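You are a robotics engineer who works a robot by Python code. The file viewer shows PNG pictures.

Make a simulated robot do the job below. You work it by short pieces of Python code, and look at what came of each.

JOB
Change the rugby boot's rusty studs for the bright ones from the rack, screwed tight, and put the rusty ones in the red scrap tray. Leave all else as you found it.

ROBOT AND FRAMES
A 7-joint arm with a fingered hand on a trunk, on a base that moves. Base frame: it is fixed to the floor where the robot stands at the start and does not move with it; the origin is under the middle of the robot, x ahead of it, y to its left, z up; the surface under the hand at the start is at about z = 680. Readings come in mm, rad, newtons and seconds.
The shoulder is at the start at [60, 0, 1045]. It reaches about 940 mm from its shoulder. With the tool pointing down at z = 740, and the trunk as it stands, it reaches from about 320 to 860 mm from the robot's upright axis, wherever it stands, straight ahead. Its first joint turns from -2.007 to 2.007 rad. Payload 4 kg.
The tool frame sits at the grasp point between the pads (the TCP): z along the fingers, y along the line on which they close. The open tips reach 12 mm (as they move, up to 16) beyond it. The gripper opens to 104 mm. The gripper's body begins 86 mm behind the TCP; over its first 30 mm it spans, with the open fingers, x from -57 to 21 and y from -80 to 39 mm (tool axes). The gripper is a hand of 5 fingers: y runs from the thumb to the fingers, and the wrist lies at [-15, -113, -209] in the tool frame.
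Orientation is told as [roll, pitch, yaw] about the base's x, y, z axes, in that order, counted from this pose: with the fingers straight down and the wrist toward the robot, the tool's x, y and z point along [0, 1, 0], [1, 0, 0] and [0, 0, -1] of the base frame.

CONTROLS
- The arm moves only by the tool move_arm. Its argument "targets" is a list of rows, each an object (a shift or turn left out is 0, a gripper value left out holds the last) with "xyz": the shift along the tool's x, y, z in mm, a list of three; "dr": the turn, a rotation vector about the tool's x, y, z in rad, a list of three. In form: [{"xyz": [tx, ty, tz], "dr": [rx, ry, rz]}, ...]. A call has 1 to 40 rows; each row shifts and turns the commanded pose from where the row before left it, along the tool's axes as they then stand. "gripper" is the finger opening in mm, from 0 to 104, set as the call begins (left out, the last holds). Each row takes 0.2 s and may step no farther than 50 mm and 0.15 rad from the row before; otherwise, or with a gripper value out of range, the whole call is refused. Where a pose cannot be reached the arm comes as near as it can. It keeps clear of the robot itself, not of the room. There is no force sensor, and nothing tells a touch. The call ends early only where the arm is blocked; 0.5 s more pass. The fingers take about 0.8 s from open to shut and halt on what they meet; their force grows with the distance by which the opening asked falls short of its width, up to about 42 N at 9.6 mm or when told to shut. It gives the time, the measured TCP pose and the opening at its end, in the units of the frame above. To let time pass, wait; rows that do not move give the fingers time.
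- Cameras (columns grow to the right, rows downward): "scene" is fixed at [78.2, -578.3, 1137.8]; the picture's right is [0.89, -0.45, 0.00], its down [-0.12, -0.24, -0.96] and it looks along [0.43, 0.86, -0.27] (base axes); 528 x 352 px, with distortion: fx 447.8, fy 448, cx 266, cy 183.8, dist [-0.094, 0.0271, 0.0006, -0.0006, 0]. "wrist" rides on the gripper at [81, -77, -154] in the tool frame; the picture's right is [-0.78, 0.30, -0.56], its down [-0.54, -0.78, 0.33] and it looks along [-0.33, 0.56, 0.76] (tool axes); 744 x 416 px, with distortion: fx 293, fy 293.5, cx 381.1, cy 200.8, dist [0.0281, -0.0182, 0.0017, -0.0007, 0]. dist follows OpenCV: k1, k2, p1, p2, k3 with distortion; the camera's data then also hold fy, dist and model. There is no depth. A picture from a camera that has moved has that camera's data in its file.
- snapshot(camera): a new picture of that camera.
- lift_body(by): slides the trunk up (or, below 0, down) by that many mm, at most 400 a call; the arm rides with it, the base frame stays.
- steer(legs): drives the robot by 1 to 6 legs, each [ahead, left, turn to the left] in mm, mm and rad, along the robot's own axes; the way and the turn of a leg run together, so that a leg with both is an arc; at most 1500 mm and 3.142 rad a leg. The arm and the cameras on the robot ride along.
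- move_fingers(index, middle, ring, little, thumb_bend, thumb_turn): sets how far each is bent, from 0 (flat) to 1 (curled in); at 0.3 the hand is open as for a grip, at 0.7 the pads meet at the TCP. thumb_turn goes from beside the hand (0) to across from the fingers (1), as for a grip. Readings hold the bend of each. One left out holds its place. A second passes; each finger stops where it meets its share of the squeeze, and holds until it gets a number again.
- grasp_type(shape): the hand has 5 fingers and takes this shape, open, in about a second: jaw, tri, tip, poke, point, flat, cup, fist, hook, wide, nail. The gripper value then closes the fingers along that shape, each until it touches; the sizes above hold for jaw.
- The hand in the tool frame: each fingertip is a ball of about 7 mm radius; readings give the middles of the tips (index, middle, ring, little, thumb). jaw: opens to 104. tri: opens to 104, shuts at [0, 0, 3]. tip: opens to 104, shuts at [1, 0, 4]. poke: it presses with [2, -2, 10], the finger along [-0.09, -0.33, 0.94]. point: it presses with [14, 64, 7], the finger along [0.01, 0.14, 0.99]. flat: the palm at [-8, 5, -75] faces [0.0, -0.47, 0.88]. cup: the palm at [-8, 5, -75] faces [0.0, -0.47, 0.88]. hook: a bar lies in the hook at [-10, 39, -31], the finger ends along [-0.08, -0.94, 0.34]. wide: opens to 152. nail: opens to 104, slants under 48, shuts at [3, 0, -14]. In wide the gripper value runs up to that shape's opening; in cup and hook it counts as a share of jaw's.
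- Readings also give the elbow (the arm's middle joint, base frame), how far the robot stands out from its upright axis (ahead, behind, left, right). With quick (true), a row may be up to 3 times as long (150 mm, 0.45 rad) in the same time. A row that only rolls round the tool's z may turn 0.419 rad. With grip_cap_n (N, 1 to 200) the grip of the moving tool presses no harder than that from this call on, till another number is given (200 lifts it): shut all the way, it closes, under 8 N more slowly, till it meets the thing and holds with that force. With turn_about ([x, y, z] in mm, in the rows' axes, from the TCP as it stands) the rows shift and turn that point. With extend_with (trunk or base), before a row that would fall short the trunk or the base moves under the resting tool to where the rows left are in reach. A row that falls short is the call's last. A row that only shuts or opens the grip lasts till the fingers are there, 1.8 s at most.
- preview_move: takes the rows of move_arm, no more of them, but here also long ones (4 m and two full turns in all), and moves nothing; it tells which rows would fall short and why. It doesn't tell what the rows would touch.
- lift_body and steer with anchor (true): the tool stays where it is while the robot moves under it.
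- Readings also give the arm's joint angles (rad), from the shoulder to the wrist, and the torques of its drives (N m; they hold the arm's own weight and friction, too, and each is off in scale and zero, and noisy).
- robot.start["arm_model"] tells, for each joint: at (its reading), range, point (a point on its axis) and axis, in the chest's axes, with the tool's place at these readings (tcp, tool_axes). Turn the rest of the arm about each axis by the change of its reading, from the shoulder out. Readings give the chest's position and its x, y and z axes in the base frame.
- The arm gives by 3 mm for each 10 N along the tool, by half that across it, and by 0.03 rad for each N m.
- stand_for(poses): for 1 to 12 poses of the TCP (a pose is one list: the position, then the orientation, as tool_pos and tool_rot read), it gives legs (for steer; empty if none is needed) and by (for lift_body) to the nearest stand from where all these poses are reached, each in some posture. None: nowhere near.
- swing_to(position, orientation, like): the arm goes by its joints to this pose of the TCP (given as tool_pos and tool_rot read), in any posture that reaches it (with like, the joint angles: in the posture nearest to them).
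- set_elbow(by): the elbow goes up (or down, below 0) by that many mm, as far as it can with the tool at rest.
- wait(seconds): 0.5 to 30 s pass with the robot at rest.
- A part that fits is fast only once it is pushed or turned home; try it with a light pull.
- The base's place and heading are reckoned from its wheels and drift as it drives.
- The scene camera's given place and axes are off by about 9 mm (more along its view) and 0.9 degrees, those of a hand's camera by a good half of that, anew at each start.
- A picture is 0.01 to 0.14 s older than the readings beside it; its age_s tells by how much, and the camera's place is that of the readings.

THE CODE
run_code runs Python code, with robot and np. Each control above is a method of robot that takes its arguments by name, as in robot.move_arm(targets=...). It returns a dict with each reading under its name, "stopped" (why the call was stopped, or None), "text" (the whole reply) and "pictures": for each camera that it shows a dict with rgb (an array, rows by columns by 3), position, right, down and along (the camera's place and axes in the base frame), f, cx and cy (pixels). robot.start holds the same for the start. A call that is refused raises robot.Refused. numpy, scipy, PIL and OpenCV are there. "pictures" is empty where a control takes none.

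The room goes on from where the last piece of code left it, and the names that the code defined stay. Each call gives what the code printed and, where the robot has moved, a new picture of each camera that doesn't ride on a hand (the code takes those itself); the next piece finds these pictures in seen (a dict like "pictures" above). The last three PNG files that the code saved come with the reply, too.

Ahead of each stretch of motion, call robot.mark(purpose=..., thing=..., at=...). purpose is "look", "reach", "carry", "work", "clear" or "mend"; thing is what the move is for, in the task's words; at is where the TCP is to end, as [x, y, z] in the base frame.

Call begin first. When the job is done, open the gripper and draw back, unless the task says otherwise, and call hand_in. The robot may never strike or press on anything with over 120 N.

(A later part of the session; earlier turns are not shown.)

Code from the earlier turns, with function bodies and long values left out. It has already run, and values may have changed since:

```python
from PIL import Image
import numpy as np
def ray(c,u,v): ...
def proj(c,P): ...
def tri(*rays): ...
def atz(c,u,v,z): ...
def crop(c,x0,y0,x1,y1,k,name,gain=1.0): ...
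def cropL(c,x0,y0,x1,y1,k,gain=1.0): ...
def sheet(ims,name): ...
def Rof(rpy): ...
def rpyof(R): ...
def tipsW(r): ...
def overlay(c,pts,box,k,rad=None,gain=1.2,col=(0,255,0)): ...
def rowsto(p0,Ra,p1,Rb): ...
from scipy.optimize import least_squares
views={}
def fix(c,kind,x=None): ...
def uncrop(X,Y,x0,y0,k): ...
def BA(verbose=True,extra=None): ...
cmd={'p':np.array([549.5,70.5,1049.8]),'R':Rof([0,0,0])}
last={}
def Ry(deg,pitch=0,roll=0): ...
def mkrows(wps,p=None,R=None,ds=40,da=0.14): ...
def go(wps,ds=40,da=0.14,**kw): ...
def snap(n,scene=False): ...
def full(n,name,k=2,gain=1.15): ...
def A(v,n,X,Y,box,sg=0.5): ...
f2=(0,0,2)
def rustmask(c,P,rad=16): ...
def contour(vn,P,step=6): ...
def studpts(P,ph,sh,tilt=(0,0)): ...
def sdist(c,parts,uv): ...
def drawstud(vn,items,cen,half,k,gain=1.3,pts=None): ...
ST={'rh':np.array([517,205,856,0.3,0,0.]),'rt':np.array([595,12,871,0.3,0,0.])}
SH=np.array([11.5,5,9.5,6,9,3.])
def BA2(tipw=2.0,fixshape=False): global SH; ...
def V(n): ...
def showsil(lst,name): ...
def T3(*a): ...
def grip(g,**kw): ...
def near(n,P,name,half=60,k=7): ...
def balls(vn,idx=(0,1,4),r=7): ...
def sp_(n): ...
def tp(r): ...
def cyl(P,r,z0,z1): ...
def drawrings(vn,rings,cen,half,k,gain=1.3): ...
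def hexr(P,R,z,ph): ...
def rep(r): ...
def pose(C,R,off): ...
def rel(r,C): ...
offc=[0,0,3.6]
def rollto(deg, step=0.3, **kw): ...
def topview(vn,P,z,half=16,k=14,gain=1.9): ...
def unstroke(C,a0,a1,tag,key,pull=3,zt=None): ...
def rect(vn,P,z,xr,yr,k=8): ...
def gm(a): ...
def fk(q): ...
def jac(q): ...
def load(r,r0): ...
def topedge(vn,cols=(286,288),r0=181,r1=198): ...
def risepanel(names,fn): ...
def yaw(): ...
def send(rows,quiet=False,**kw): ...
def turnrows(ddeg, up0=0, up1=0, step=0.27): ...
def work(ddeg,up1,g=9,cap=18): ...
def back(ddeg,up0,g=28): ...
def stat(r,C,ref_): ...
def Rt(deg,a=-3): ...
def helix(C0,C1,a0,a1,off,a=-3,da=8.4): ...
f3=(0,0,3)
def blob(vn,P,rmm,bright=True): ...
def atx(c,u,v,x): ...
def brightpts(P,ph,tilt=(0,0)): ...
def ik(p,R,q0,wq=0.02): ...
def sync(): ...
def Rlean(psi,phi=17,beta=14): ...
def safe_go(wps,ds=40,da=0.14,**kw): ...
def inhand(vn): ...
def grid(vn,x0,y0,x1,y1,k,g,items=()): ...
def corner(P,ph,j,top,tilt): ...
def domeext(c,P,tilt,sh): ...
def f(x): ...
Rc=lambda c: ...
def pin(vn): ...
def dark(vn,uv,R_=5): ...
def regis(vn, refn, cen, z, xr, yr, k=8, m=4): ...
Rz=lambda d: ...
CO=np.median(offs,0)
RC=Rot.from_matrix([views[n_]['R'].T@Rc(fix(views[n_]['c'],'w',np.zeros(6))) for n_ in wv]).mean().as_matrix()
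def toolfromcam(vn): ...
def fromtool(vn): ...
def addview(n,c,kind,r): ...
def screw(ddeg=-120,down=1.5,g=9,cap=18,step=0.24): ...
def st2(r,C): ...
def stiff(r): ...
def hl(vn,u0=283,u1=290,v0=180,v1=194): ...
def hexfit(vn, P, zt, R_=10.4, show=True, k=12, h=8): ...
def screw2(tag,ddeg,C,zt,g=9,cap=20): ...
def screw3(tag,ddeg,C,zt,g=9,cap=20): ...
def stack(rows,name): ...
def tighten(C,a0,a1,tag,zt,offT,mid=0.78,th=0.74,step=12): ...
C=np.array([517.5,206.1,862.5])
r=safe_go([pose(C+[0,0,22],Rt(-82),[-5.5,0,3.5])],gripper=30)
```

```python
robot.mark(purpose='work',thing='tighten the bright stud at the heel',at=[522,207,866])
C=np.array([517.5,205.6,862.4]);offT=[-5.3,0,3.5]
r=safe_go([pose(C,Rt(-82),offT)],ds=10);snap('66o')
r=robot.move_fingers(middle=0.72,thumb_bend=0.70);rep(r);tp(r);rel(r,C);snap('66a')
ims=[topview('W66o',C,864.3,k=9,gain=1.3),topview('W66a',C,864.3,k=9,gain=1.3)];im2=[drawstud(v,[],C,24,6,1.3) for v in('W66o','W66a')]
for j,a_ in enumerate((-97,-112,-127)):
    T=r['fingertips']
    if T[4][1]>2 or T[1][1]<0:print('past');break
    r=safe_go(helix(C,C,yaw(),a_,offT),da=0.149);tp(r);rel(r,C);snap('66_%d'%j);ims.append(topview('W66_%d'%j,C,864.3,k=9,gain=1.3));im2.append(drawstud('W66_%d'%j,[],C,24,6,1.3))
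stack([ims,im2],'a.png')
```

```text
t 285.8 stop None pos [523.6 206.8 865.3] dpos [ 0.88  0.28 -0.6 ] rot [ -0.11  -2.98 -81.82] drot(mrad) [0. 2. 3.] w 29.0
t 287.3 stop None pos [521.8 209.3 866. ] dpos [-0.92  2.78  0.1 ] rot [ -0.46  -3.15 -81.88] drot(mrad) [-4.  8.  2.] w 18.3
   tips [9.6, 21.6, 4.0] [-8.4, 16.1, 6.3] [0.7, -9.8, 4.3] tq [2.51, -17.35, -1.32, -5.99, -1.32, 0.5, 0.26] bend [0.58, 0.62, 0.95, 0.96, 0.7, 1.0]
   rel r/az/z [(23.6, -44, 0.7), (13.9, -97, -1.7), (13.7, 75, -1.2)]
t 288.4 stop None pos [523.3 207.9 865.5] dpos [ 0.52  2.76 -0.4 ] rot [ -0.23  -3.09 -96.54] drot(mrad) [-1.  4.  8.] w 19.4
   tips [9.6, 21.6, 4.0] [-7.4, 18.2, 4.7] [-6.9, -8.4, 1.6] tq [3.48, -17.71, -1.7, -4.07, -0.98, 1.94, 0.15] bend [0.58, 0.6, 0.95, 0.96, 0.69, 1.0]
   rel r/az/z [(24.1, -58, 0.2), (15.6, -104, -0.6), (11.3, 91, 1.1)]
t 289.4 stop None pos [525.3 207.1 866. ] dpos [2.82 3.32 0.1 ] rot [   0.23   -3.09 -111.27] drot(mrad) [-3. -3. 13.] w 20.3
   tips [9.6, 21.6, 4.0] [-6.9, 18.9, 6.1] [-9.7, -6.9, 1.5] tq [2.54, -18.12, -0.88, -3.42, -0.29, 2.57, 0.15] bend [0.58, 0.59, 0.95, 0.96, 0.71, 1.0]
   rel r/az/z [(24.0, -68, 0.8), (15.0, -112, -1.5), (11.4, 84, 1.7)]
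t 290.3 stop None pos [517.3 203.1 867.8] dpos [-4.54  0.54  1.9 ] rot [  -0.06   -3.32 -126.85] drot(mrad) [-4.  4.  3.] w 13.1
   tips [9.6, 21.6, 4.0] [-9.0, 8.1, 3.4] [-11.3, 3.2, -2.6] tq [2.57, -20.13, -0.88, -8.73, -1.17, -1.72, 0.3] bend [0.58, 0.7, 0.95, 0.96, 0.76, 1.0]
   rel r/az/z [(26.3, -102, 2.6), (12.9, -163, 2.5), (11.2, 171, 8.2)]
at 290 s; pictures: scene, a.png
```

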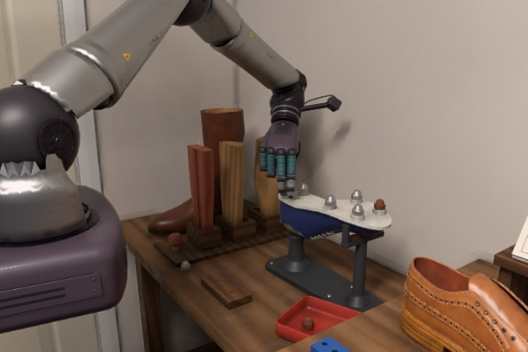

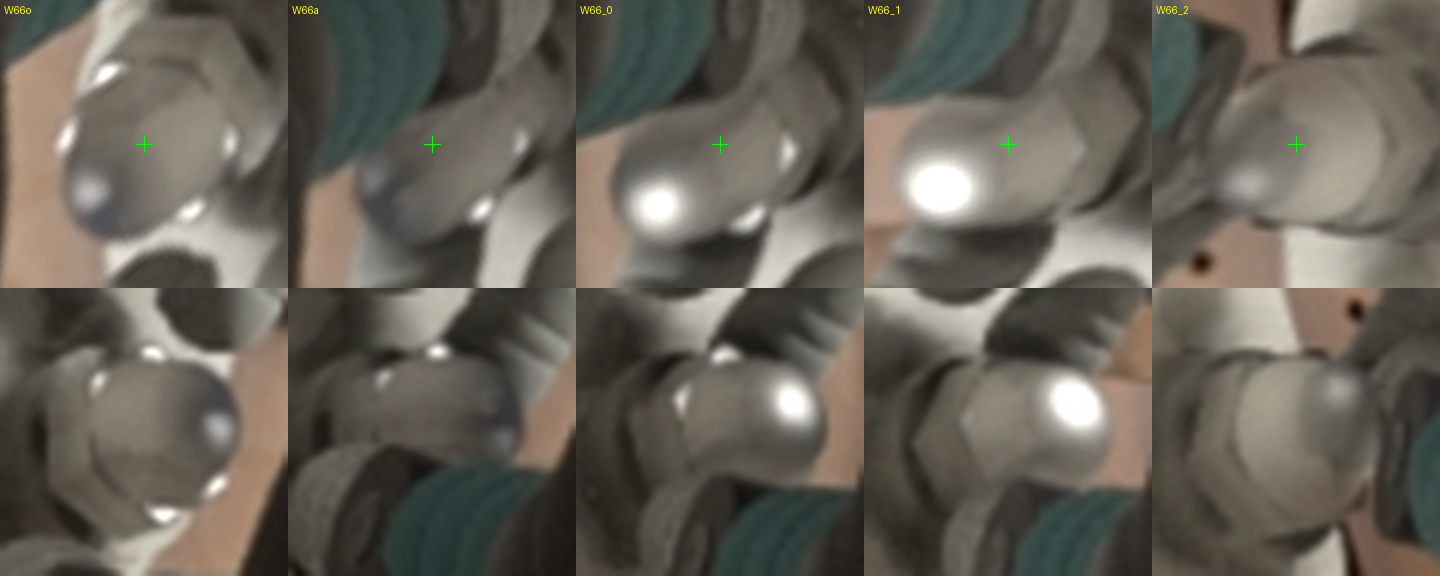

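```python
print('card corner',T3(('W1',1018,292,f2),('W5',1200,287,f2),('W31',1222,437,f2),('W32',1305,372,f2)))
print('riser far corner',T3(('W1',882,122,f2),('W5',1068,83,f2),('W31',1100,247,f2),('W32',1168,124,f2)))
print('card top',T3(('W0',1408,445,f2),('W1',1195,0,f2)))
for X,Y in[(1584,650),(1540,765)]:print('card edge in scene',[atx(V('S0'),*uncrop(X,Y,*f3),x).round(0).tolist() for x in(620,660)])
CT=np.array([595.6,12.5,878.2])
robot.mark(purpose='clear',thing='bright stud at the heel, now tight',at=[520,203,895])
r=safe_go([(cmd['p']+[0,0,27],cmd['R'],14)])
robot.mark(purpose='reach',thing='rusty stud at the toe',at=[591,12,882])
r=safe_go([pose(np.array([535,170,912]),Rt(-112),offc)],gripper=30);snap('67',True)
offU=[3.3,0,3.4]
r=safe_go([pose(np.array([580,60,925]),Rt(-92),offU),pose(CT+[0,0,30],Rt(-86.5),offU)+(25,)]);tp(r);snap('68',True)
sheet([topview('W67',C,864.3,k=12,gain=1.3),topview('W68',CT,880,k=12,gain=1.5),drawstud('W68',sp_('rt')+balls('W68'),CT+[0,0,10],48,4,1.4),drawstud('S68',sp_('rt'),CT+[0,0,10],24,8,1.2)],'a.png');full('W68','b.png')
rows=mkrows([pose(CT,Ry(-90),offc)]+[pose(CT,Ry(a_),offc) for a_ in range(-80,101,10)],da=.2)[0];print(robot.preview_move(targets=rows)['text'])
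```

```text
card corner (array([ 586.29, -265.7 ,  900.38]), [1.6978306111776853, 6.828065167573927, 10.048527015016603, 5.76310775314116])
riser far corner (array([ 769.47, -205.96,  890.04]), [3.5163012608742683, 0.83551985304515, 2.7498436485485374, 0.6209250734186859])
card top (array([ 679.2 , -168.29, 1134.18]), [30.153575282129534, 30.153575282129545])
card edge in scene [[620.0, -245.0, 934.0], [660.0, -221.0, 919.0]]
card edge in scene [[620.0, -233.0, 875.0], [660.0, -209.0, 857.0]]
t 291.5 stop None pos [521.  203.8 891.8] dpos [-0.84  1.24 -1.1 ] rot [  -0.06   -2.98 -126.97] drot(mrad) [1. 1. 1.] w 22.8
t 292.5 stop None pos [535. 170. 915.] dpos [-0.07 -0.17 -0.6 ] rot [  -0.4    -3.09 -112.01] drot(mrad) [ 1.  7. -1.] w 27.1
t 294.2 stop None pos [591.2  15.2 909.1] dpos [-1.1   2.72 -2.5 ] rot [ -0.23  -2.81 -86.57] drot(mrad) [ 3.  4. -1.] w 27.1
   tips [9.6, 21.6, 4.0] [-8.4, 22.3, 4.3] [0.6, -22.4, 2.2] tq [1.62, -17.5, 0.02, -6.1, -0.95, 0.38, 0.06] bend [0.58, 0.58, 0.95, 0.96, 0.6, 1.0]
every row is in reach
fingertips at the last pose, as now bent (base frame): [[582.0, 33.0, 877.0], [599.0, 36.0, 877.0], [621.0, 11.0, 937.0], [632.0, 12.0, 943.0], [599.0, -8.0, 878.0]]
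at 294 s; pictures: scene, a.png, b.png
```

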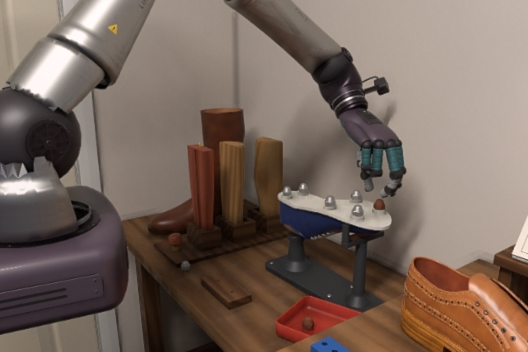

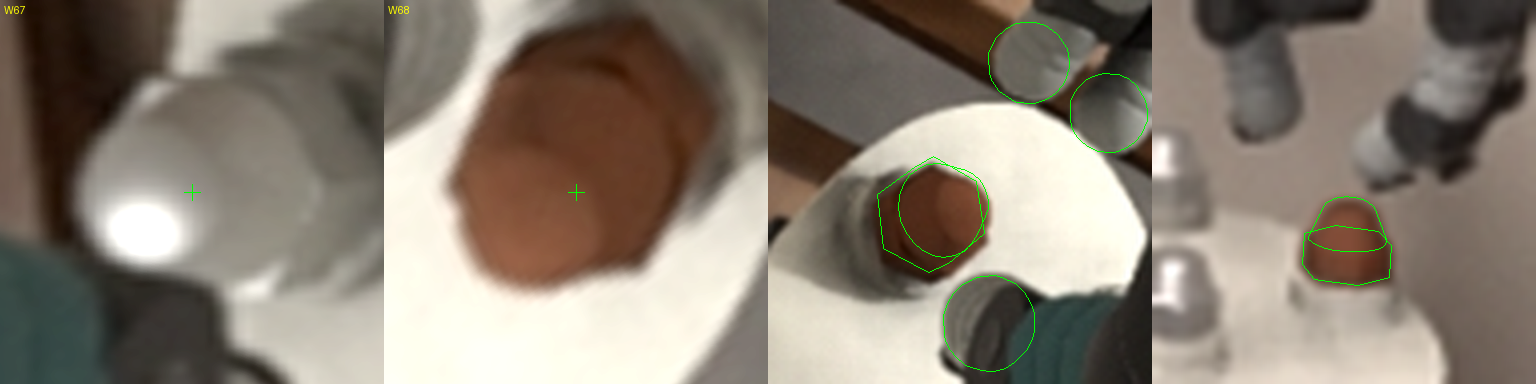

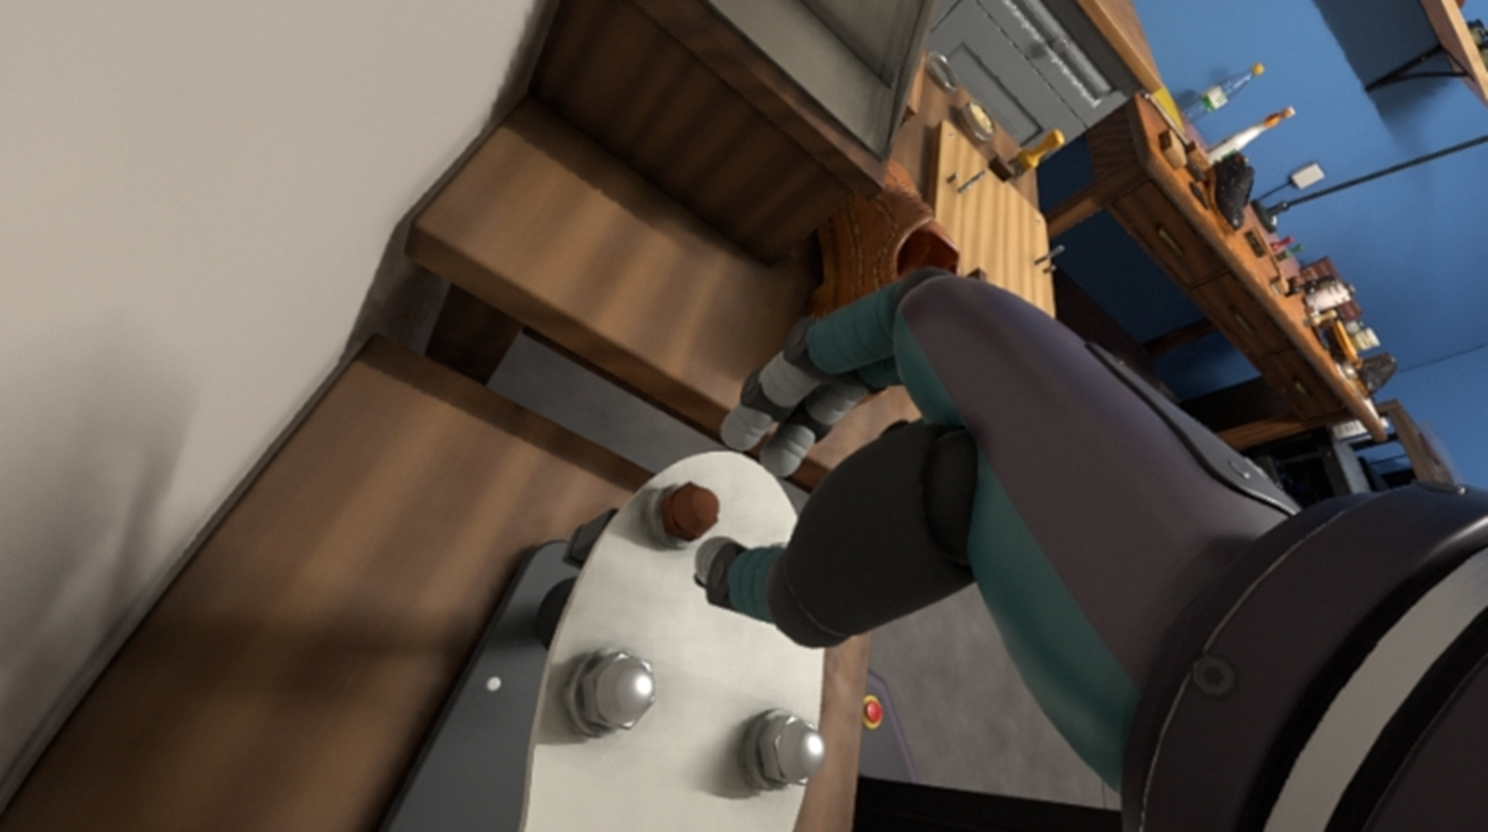

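```python
CT=np.array([595.5,12.8,878.6]);offU=[4.2,0,3.4]
r=safe_go([pose(CT,Rt(-86.5),offU)],ds=10,grip_cap_n=200);snap('69o');print(tipsW(r)[[0,4]]-CT)
robot.mark(purpose='work',thing='loosen the rusty stud at the toe',at=list(cmd['p']))
r=robot.move_fingers(index=0.78,thumb_bend=0.76);rep(r);tp(r);rel(r,CT);snap('69a')
ims=[topview(v,CT,880,k=9,gain=1.6) for v in('W69o','W69a')];im2=[drawstud(v,[],CT,24,6,1.6) for v in('W69o','W69a')]
for j,a_ in enumerate((-74,-58)):
    T=r['fingertips']
    if T[4][1]>2 or T[0][1]<0:print('past');break
    r=safe_go(helix(CT,CT,yaw(),a_,offU),da=0.149);tp(r);rel(r,CT);snap('69_%d'%j);ims.append(topview('W69_%d'%j,CT,880,k=9,gain=1.6));im2.append(drawstud('W69_%d'%j,[],CT,24,6,1.6))
stack([ims,im2],'a.png')
```

```text
t 295.2 stop None pos [590.7  12.5 880.6] dpos [-0.6  -0.22 -1.4 ] rot [ -0.23  -2.81 -86.52] drot(mrad) [ 3.  4. -0.] w 27.1
[[  6.09 -21.45  -0.98]
 [ -5.56  21.96  -1.3 ]]
t 296.5 stop None pos [592.5  16.8 880.6] dpos [ 1.2   4.08 -1.4 ] rot [  0.06  -2.52 -86.46] drot(mrad) [ 8. -0.  1.] w 11.4
   tips [1.8, 17.1, 3.6] [-9.6, 22.3, 4.4] [-0.8, -9.2, 3.6] tq [3.83, -17.61, -3.21, -4.02, -1.54, 1.73, 0.08] bend [0.62, 0.58, 0.95, 0.96, 0.69, 1.0]
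   rel r/az/z [(13.1, -91, -0.8), (22.1, -120, -1.4), (13.7, 109, -2.0)]
t 297.4 stop None pos [590.6  16.7 881.9] dpos [-0.81  4.89 -0.1 ] rot [  0.11  -2.69 -73.85] drot(mrad) [ 6. -0.  3.] w 11.7
   tips [1.2, 17.2, 4.2] [-9.6, 22.3, 4.4] [2.1, -8.5, 3.0] tq [3.3, -17.52, -3.41, -5.77, -1.77, 0.97, 0.12] bend [0.62, 0.59, 0.95, 0.96, 0.69, 1.0]
   rel r/az/z [(12.5, -85, -0.1), (21.8, -111, -0.1), (13.5, 113, -0.1)]
t 298.3 stop None pos [590.1  14.5 880.7] dpos [-1.74  3.77 -1.3 ] rot [  0.11  -2.64 -58.21] drot(mrad) [ 6.  2. -4.] w 12.0
   tips [1.2, 17.2, 4.2] [-9.8, 22.5, 3.8] [6.3, -9.4, 3.0] tq [4.0, -16.44, -3.82, -7.47, -1.9, 0.16, 0.19] bend [0.62, 0.59, 0.95, 0.96, 0.69, 0.99]
   rel r/az/z [(13.3, -69, -1.3), (22.8, -95, -0.7), (13.8, 111, -1.3)]
at 298 s; pictures: scene, a.png
```

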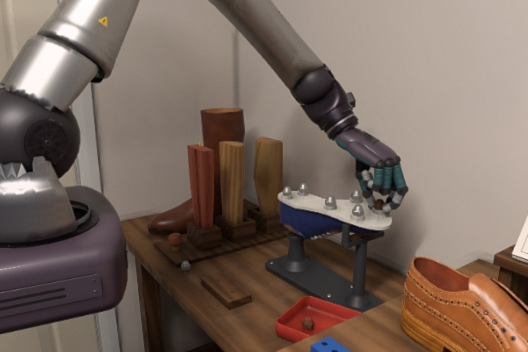

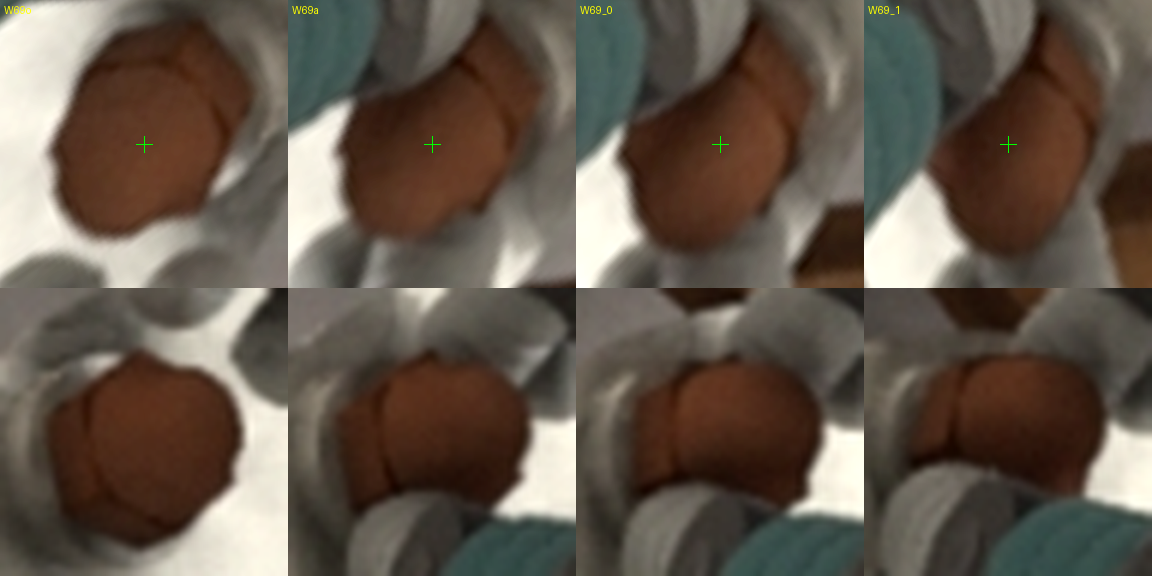

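```python
robot.mark(purpose='mend',thing='pinch the rusty toe stud anew with more lever',at=list(cmd['p']))
r=robot.move_fingers(index=0.60,thumb_bend=0.605,thumb_turn=1.0);rep(r);tp(r)
offU=[3.0,0,3.4];CT=np.array([595.3,12.6,878.8])
r=safe_go([pose(CT,Rt(-77.5),offU)]);tp(r);rel(r,CT);snap('70o')
def leads(r,C):
    R=Rof(r['tool_rot']);T=(tipsW(r)-C)@R;print('   in hand axes, from the stud:',T[[0,1,4]].round(1).tolist())
leads(r,CT)
sheet([topview('W70o',CT,880,k=14,gain=1.6),drawstud('W70o',sp_('rt')+balls('W70o'),CT,32,7,1.6)],'a.png')
```

```text
t 299.6 stop None pos [592.6  11.1 881.9] dpos [ 0.76  0.37 -0.1 ] rot [  0.34  -2.98 -58.16] drot(mrad) [ 3. -5. -2.] w 25.8
   tips [5.8, 19.7, 4.9] [-8.0, 22.1, 4.0] [0.4, -21.4, 3.3] tq [1.32, -15.44, -0.33, -6.0, -0.69, 0.29, 0.11] bend [0.6, 0.58, 0.95, 0.96, 0.6, 1.0]
t 300.8 stop None pos [590.5  13.2 881.3] dpos [-1.83  1.08 -0.9 ] rot [  0.23  -3.15 -77.35] drot(mrad) [-2. -4.  3.] w 25.7
   tips [5.8, 19.7, 4.9] [-8.0, 22.1, 4.0] [0.4, -21.4, 3.3] tq [1.23, -16.31, -0.61, -6.18, -0.7, 0.45, 0.15] bend [0.6, 0.58, 0.95, 0.96, 0.61, 1.0]
   rel r/az/z [(18.3, -73, -1.3), (24.2, -109, -0.3), (23.2, 113, -2.0)]
   in hand axes, from the stud: [[1.3, 18.2, 2.3], [-12.5, 20.6, 1.4], [-4.1, -22.9, 0.7]]
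at 301 s; pictures: scene, a.png
```

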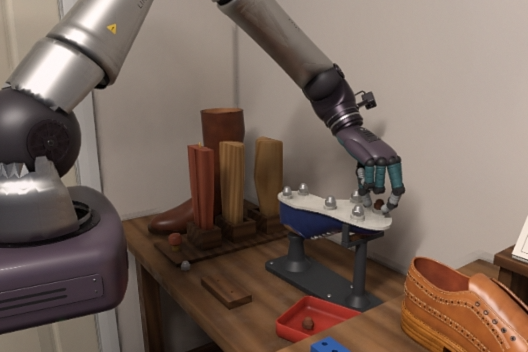

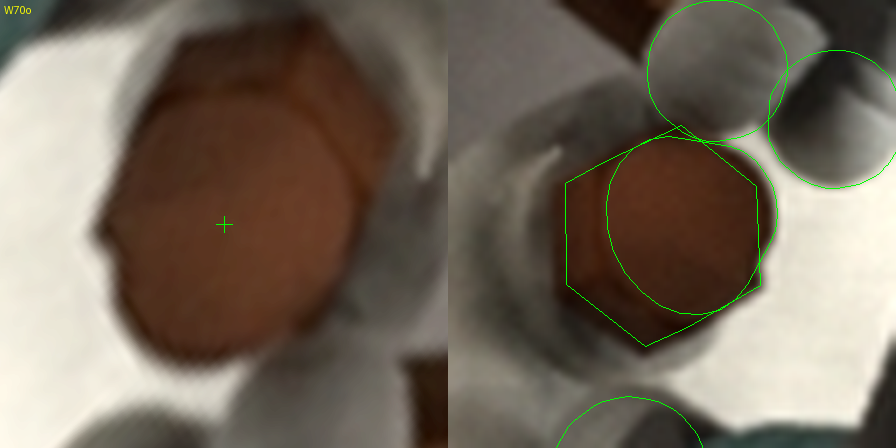

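```python
robot.mark(purpose='work',thing='loosen the rusty stud at the toe',at=list(cmd['p']))
CT=np.array([595.6,13.0,878.8]);Cc=CT+[1.5,-1.0,0.3]
r=safe_go([pose(Cc,Rt(-77.5),offU)]);leads(r,CT)
r=robot.move_fingers(index=0.8,thumb_bend=0.8);rep(r);tp(r);rel(r,CT);leads(r,CT);snap('70a')
ims=[topview('W70a',CT,880,k=9,gain=1.6)];im2=[drawstud('W70a',[],CT,24,6,1.6)]
for j,a_ in enumerate((-65,)):
    T=r['fingertips']
    if T[4][1]>2 or T[0][1]<0:print('past');break
    r=safe_go(helix(Cc,Cc,yaw(),a_,offU),da=0.149);tp(r);rel(r,CT);leads(r,CT);snap('70_%d'%j);ims.append(topview('W70_%d'%j,CT,880,k=9,gain=1.6));im2.append(drawstud('W70_%d'%j,[],CT,24,6,1.6))
stack([ims,im2],'a.png')
```

```text
t 301.3 stop None pos [594.4  12.3 881.3] dpos [ 0.27  0.78 -1.2 ] rot [  0.17  -3.15 -77.35] drot(mrad) [-2. -3.  3.] w 25.7
   in hand axes, from the stud: [[4.5, 20.3, 2.4], [-9.3, 22.7, 1.5], [-0.9, -20.8, 0.8]]
t 302.3 stop None pos [595.6  20.3 881.1] dpos [ 1.47  8.78 -1.4 ] rot [  0.63  -2.69 -76.83] drot(mrad) [  8. -10.  12.] w 7.1
   tips [9.5, 14.3, 3.5] [-8.1, 23.4, 4.3] [-1.7, -6.1, 2.1] tq [6.96, -16.72, -7.1, -2.68, -2.33, 2.94, 0.04] bend [0.65, 0.58, 0.95, 0.96, 0.71, 1.0]
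   rel r/az/z [(13.4, -20, -0.4), (17.7, -98, -1.0), (13.1, 103, -0.1)]
   in hand axes, from the stud: [[11.2, 7.3, 0.9], [-6.4, 16.4, 1.7], [-0.0, -13.1, -0.5]]
t 303.3 stop None pos [595.3  19.1 880.8] dpos [ 0.99  8.21 -1.7 ] rot [  0.23  -2.52 -64.63] drot(mrad) [ 9. -0.  7.] w 5.4
   tips [7.8, 13.7, 3.7] [-7.8, 22.1, 4.1] [3.5, -6.2, 2.2] tq [8.29, -15.6, -7.74, -3.74, -2.31, 2.45, 0.01] bend [0.65, 0.58, 0.95, 0.96, 0.71, 1.0]
   rel r/az/z [(13.1, -14, -1.1), (17.5, -83, -1.2), (13.1, 89, -0.5)]
   in hand axes, from the stud: [[10.2, 8.2, 1.5], [-5.4, 16.6, 1.9], [5.9, -11.7, -0.0]]
at 303 s; pictures: scene, a.png
```

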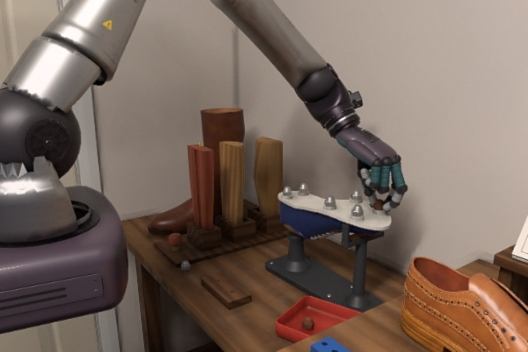

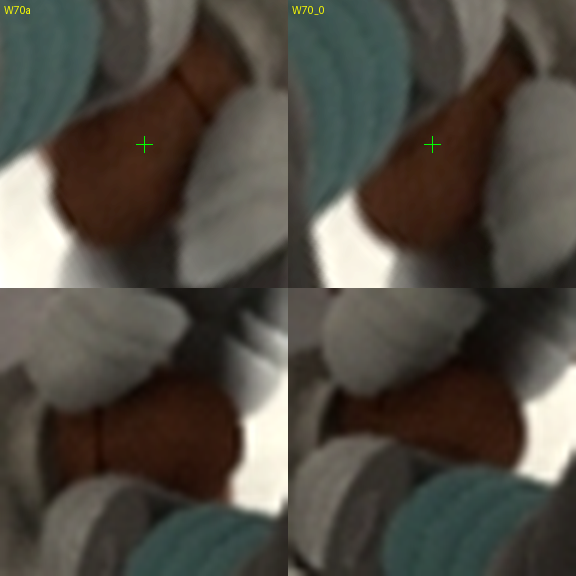

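```python
robot.mark(purpose='mend',thing='pinch the rusty toe stud anew, harder',at=[591,13,882])
r=grip(29)
CT=np.array([595.6,13.0,879.0]);offU=[4.3,0,3.4]
r=safe_go([pose(CT,Rt(-90),offU)]);tp(r);leads(r,CT);snap('71o')
def studintool(vn,key,zb,ph):
    # the stud's place in the hand's axes from its outline in the wrist picture
    uv=contour(vn,ST[key][:3]+[0,0,5]);c=V(vn)
    so=least_squares(lambda x:sdist(c,studpts(np.array([x[0],x[1],zb]),x[2],SH),uv),[ST[key][0],ST[key][1],ph],loss='soft_l1',f_scale=.4)
    P_=np.array([so.x[0],so.x[1],zb+6]);Rw=Rc(fix(views[vn]['c'],'w',np.zeros(6)))@RC.T;pw=views[vn]['c']['position']-Rw@CO
    print('   picture: stud at',so.x[:2],'phase',round(np.degrees(so.x[2]),1),'in hand',Rw.T@(P_-pw),'n',len(uv),'rms',so.fun.std().round(2));return Rw.T@(P_-pw)
studintool('W10','rh',857,np.radians(8));studintool('W69o','rt',872.5,np.radians(7));studintool('W70o','rt',872.5,np.radians(7));studintool('W71o','rt',872.5,np.radians(7))
sheet([topview('W71o',CT,880,k=14,gain=1.6),drawstud('W71o',sp_('rt')+balls('W71o'),CT,32,7,1.6)],'a.png')
```

```text
t 304.6 stop None pos [594.4  10.6 881.1] dpos [ 0.09 -0.29 -1.4 ] rot [  0.    -3.04 -64.97] drot(mrad) [-1. -0.  0.] w 30.3
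 tips [8.7, 21.5, 4.4] [-7.8, 22.1, 4.1] [0.4, -23.4, 3.4] tq [1.02, -15.8, -0.2, -6.1, -0.74, 0.33, 0.12]
t 305.9 stop None pos [591.   13.4 881. ] dpos [-0.3   0.22 -1.4 ] rot [  0.11  -3.09 -90.07] drot(mrad) [-2. -2. -1.] w 30.4
   tips [8.7, 21.5, 4.4] [-7.8, 22.1, 4.1] [0.4, -23.4, 3.4] tq [1.58, -17.23, -0.78, -6.18, -0.77, 0.52, 0.16] bend [0.59, 0.59, 0.95, 0.96, 0.57, 1.0]
   in hand axes, from the stud: [[4.1, 21.2, 2.4], [-12.4, 21.8, 2.1], [-4.2, -23.7, 1.4]]
   picture: stud at [517.97 205.63] phase 8.0 in hand [5.5  0.51 2.92] n 46 rms 0.41
   picture: stud at [595.23  13.04] phase 5.4 in hand [5.06 0.49 2.37] n 71 rms 0.28
   picture: stud at [596.26  13.52] phase 5.8 in hand [4.96 0.53 2.39] n 47 rms 0.35
   picture: stud at [594.49  11.97] phase 7.9 in hand [3.5  1.26 2.76] n 72 rms 0.36
at 306 s; pictures: scene, a.png
```

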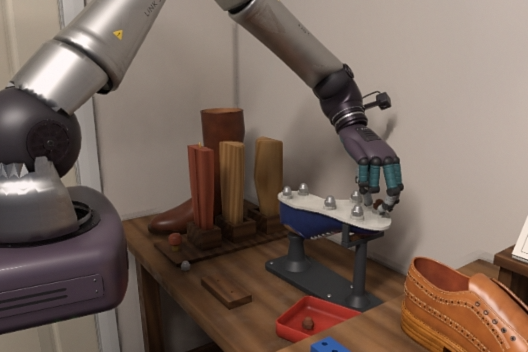

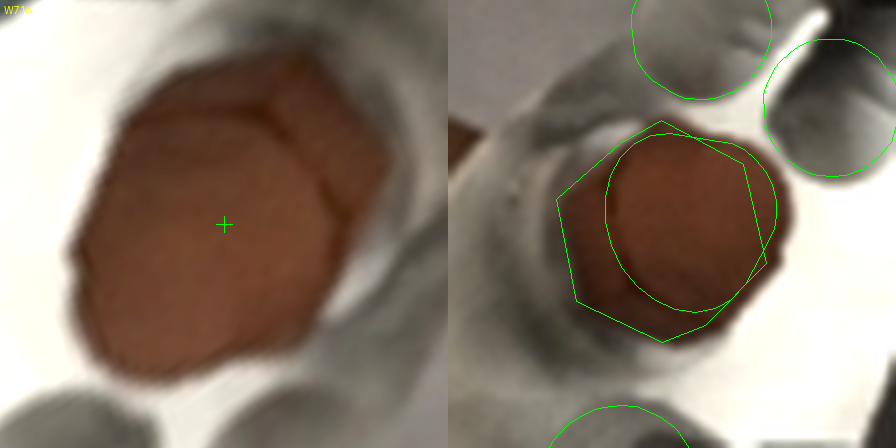

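```python
robot.mark(purpose='work',thing='loosen the rusty stud at the toe',at=list(cmd['p']))
r=grip(4,grip_cap_n=200);rel(r,CT);leads(r,CT);snap('71a')
ims=[topview('W71a',CT,880,k=9,gain=1.6)];im2=[drawstud('W71a',[],CT,24,6,1.6)]
for j,a_ in enumerate((-78,)):
    T=r['fingertips']
    if T[4][1]>2 or T[0][1]<0:print('past');break
    r=safe_go(helix(CT,CT,yaw(),a_,offU),da=0.149);tp(r);rel(r,CT);leads(r,CT);snap('71_%d'%j);ims.append(topview('W71_%d'%j,CT,880,k=9,gain=1.6));im2.append(drawstud('W71_%d'%j,[],CT,24,6,1.6))
stack([ims,im2],'a.png')
```

```text
t 308.0 stop None pos [589.2  15.9 879.7] dpos [-2.1   2.72 -2.7 ] rot [ -0.11  -3.21 -90.01] drot(mrad) [-4.  2. -0.] w 7.9
 tips [7.6, 18.3, 3.7] [-10.4, -7.8, -6.6] [0.7, -8.3, 1.0] tq [3.47, -17.84, -3.48, -7.56, -2.0, 0.03, 0.26]
   rel r/az/z [(15.6, -86, -2.0), (20.1, 147, 6.9), (12.5, 117, -0.8)]
   in hand axes, from the stud: [[1.2, 15.4, 2.9], [-16.8, -10.7, -7.4], [-5.7, -11.2, 0.2]]
t 309.0 stop None pos [589.6  15.3 880.6] dpos [-1.76  3.02 -1.8 ] rot [  0.06  -3.04 -78.38] drot(mrad) [-0. -1. -7.] w 7.0
   tips [8.6, 17.8, 4.3] [-10.0, -4.5, -2.8] [0.9, -9.9, 1.8] tq [2.33, -17.87, -2.78, -7.1, -1.93, 0.02, 0.17] bend [0.62, 0.75, 1.0, 1.0, 0.66, 1.0]
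   rel r/az/z [(14.9, -66, -1.7), (17.4, 164, 4.1), (14.0, 120, -0.7)]
   in hand axes, from the stud: [[3.2, 14.4, 2.5], [-15.4, -7.9, -4.6], [-4.5, -13.3, 0.0]]
at 309 s; pictures: scene, a.png
```

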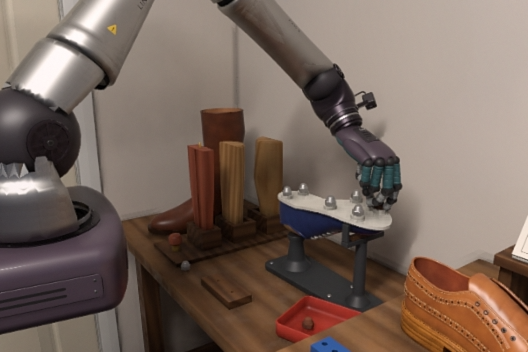

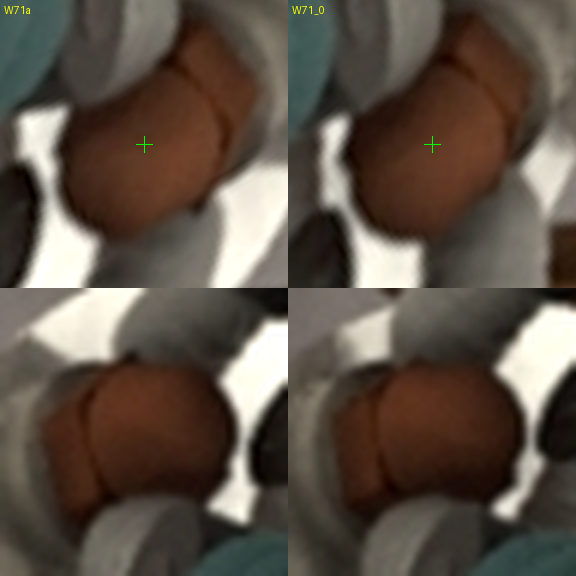

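```python
import inspect
snap('c0',scene=True)
print(CT, cmd['p'], yaw() if callable(yaw) else None)
im=topview('Wc0',CT,879.5,half=22,k=14,gain=1.6); im.save('a.png')
Image.fromarray(V('Wc0')['rgb']).resize((1488,832),Image.LANCZOS).save('b.png')
Image.fromarray(V('Sc0')['rgb']).resize((1320,880),Image.LANCZOS).save('c.png')
```

```text
[595.6  13.  879. ] [591.36  12.28 882.4 ] -77.99999999999999
at 309 s; pictures: a.png, b.png, c.png
```

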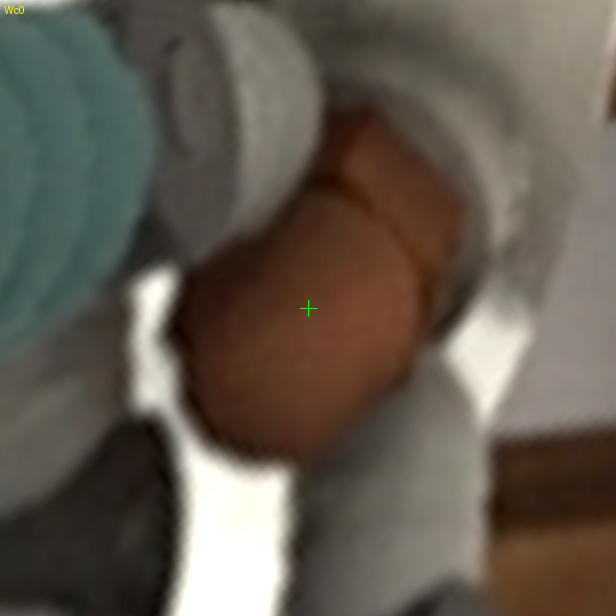

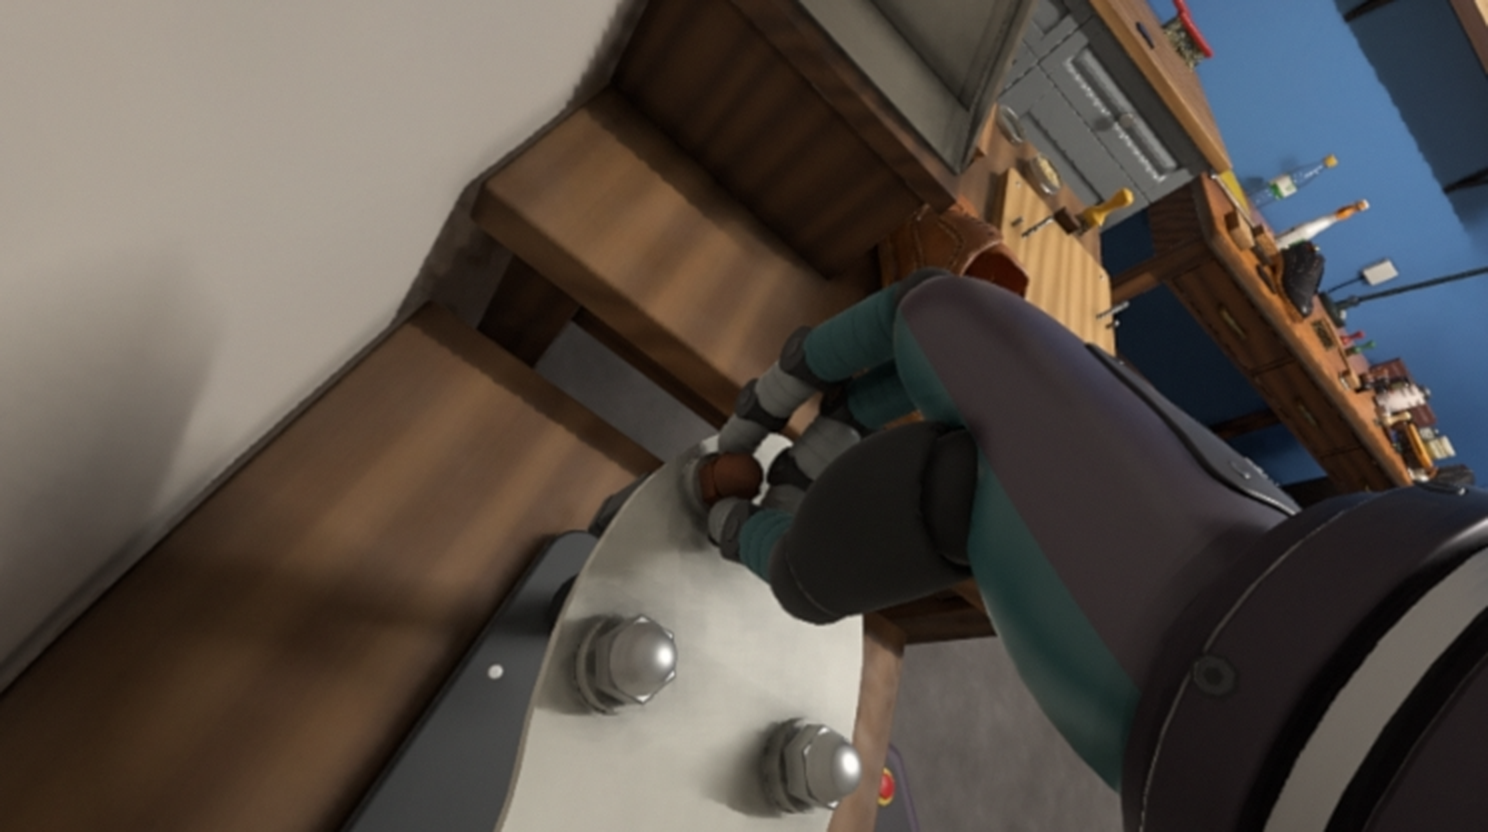

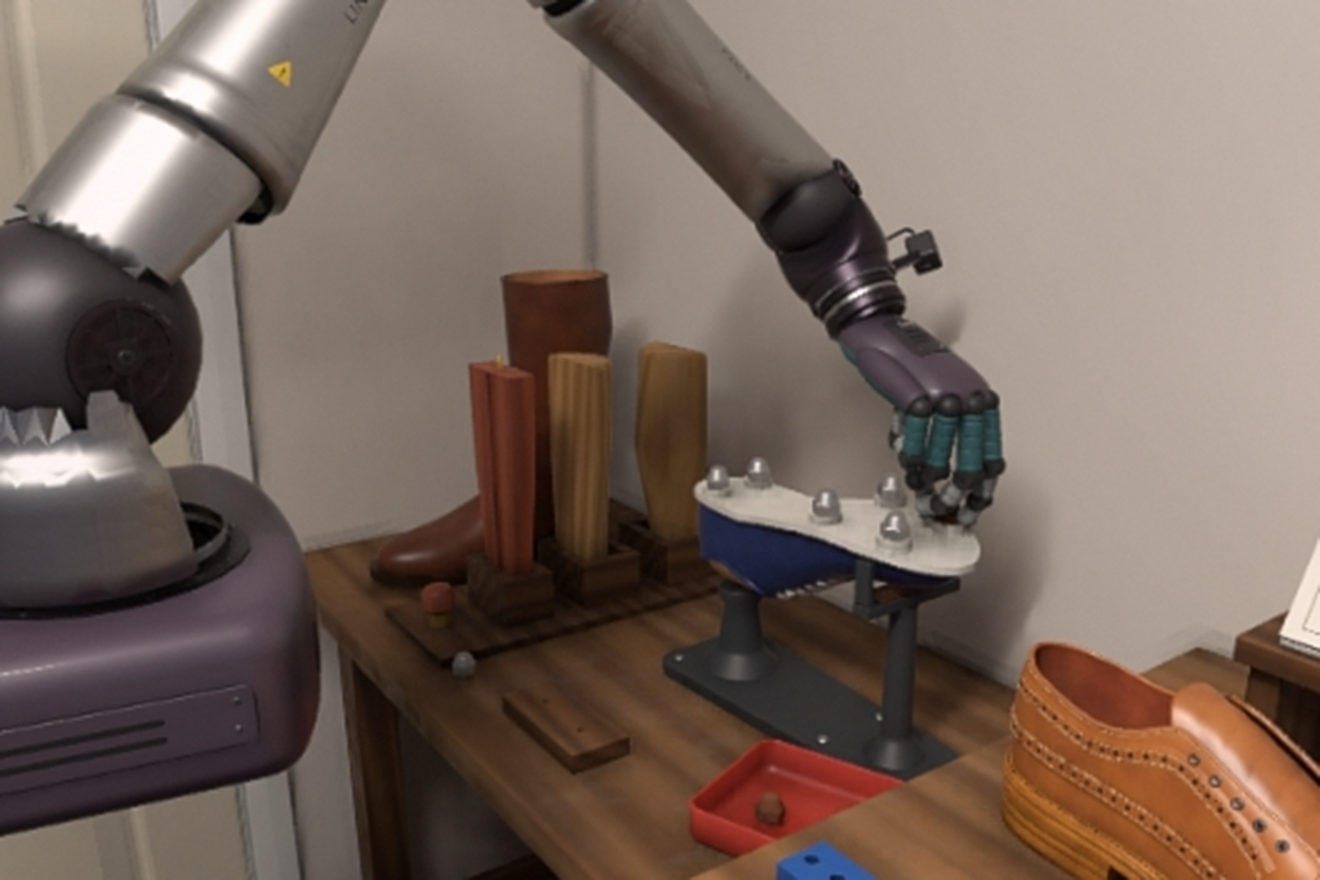

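```python
robot.mark(purpose='work',thing='rusty toe stud',at=[float(a) for a in cmd['p']])
r0=last['r']
r=send([{'xyz':[0,0,0]}]*3,quiet=True,gripper=0,grip_cap_n=200)
st2(r,CT);rel(r,CT);leads(r,CT);print(r['bend'],r['fingertips'],r['joint torques'])
snap('c1')
a=topview('Wc0',CT,879.5,half=22,k=12,gain=1.6);b=topview('Wc1',CT,879.5,half=22,k=12,gain=1.6)
im=Image.new('RGB',(a.width*2,a.height));im.paste(a,(0,0));im.paste(b,(a.width,0));im.save('a.png')
```

```text
t 310.0 d [-2.26  3.32 -1.7 ] dyaw 1 w 2.3 x [12.2, -9.7, -0.6] y [16.2, -11.5, -7.0] z [-2.   6.5 -0.1] j7 1.993
   rel r/az/z [(14.1, -51, -2.0), (22.1, 147, 6.5), (12.6, 133, -0.1)]
   in hand axes, from the stud: [[6.4, 12.4, 2.7], [-15.5, -15.3, -7.3], [-6.4, -10.8, -0.5]]
[0.62, 0.77, 1.0, 1.0, 0.68, 1.0] [[12.2, 16.2, 4.6], [-9.7, -11.5, -5.4], [-24.8, -4.8, -64.6], [-36.9, -4.4, -70.7], [-0.6, -7.0, 1.4]] [3.21, -17.7, -3.08, -8.09, -2.11, -0.17, 0.32]
at 310 s; pictures: scene, a.png
```

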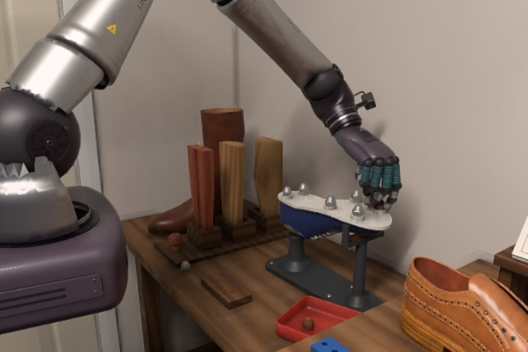

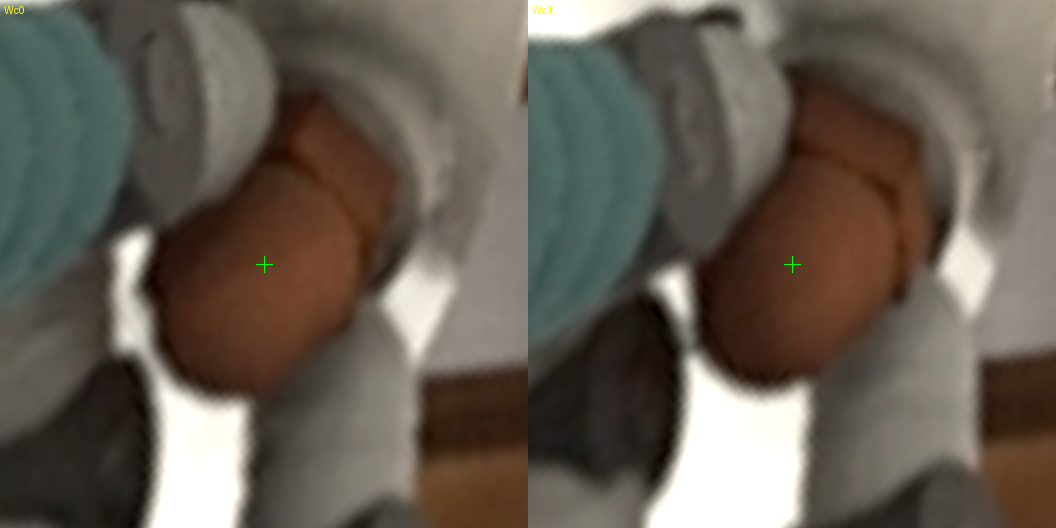

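```python
r=safe_go(helix(CT,CT,-78,-53,offU))
st2(r,CT);rel(r,CT);leads(r,CT);print(r['bend'],r['fingertips'],r['joint torques'])
snap('c2')
a=topview('Wc1',CT,879.5,half=22,k=12,gain=1.6);b=topview('Wc2',CT,879.5,half=22,k=12,gain=1.6)
im=Image.new('RGB',(a.width*2,a.height));im.paste(a,(0,0));im.paste(b,(a.width,0));im.save('a.png')
```

```text
t 311.7 stop None pos [588.5  13.3 881.4] dpos [-3.56  2.75 -1.  ] rot [ -0.4   -2.81 -53.23] drot(mrad) [-2.  8. -4.] w 0.6
t 311.7 d [-3.56  2.75 -1.  ] dyaw -4 w 0.6 x [10.8, -10.0, -0.4] y [15.9, -11.3, -7.5] z [-2.1  7.9  1.1] j7 1.815
   rel r/az/z [(12.8, -29, -2.1), (22.3, 171, 7.9), (13.3, 153, 1.1)]
   in hand axes, from the stud: [[5.3, 11.5, 2.6], [-15.5, -15.7, -8.6], [-5.9, -11.9, -1.7]]
[0.62, 0.77, 1.0, 1.0, 0.68, 1.0] [[10.8, 15.9, 5.2], [-10.0, -11.3, -6.0], [-24.8, -4.8, -64.6], [-36.9, -4.4, -70.7], [-0.4, -7.5, 0.9]] [1.9, -17.0, -1.06, -8.8, -1.44, -0.73, 0.34]
at 312 s; pictures: scene, a.png
```

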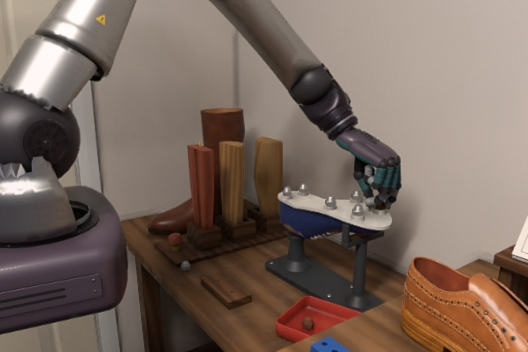

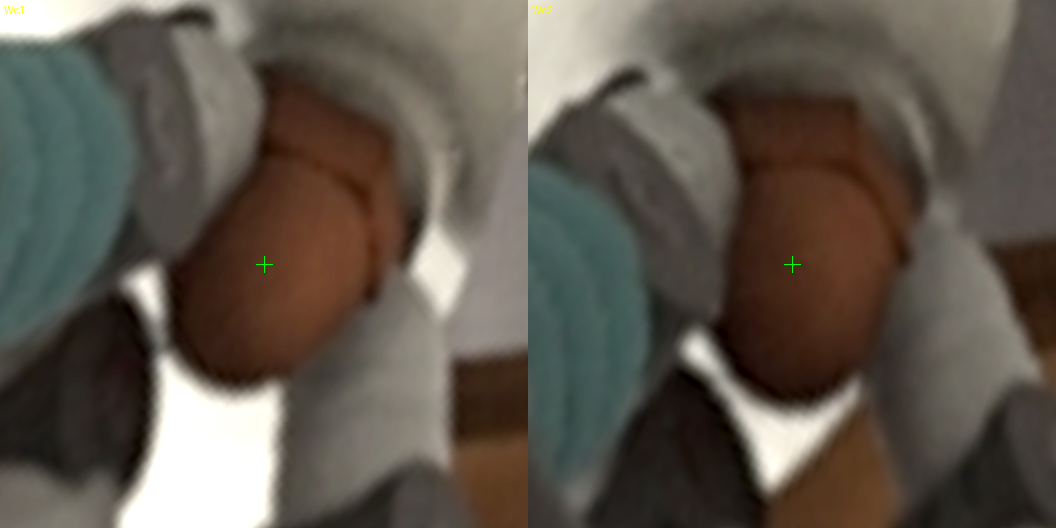

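```python
r=safe_go(helix(CT,CT+[0,0,0.3],-53,88,offU))
st2(r,CT);rel(r,CT);leads(r,CT);print(r['bend'],r['fingertips'],r['joint torques'],r['joint angles'])
snap('c3')
a=topview('Wc2',CT,879.5,half=22,k=12,gain=1.6);b=topview('Wc3',CT,880,half=22,k=12,gain=1.6)
im=Image.new('RGB',(a.width*2,a.height));im.paste(a,(0,0));im.paste(b,(a.width,0));im.save('a.png')
Image.fromarray(V('Wc3')['rgb']).resize((1488,832),Image.LANCZOS).save('b.png')
```

```text
t 319.0 stop None pos [599.9   7.9 882.1] dpos [ 0.01 -4.77 -0.6 ] rot [ 0.   -3.09 87.55] drot(mrad) [ 2. -0. -8.] w 0.2
t 319.0 d [ 0.01 -4.77 -0.6 ] dyaw -8 w 0.2 x [10.8, -11.3, 0.9] y [15.5, -12.9, -9.2] z [-1.1  9.4  0.5] j7 -1.208
   rel r/az/z [(12.5, 118, -1.1), (24.1, -51, 9.4), (14.4, -78, 0.5)]
   in hand axes, from the stud: [[6.3, 10.8, 1.6], [-15.8, -17.6, -10.4], [-3.6, -13.9, -1.3]]
[0.62, 0.77, 1.0, 1.0, 0.68, 1.0] [[10.8, 15.5, 5.0], [-11.3, -12.9, -7.0], [-24.8, -4.8, -64.6], [-36.9, -4.4, -70.7], [0.9, -9.2, 2.1]] [-2.48, -16.73, 11.15, 0.99, 2.42, -0.1, 0.27] [0.85, 1.443, 1.524, 1.281, -0.791, 1.267, -1.208]
at 319 s; pictures: scene, a.png, b.png
```

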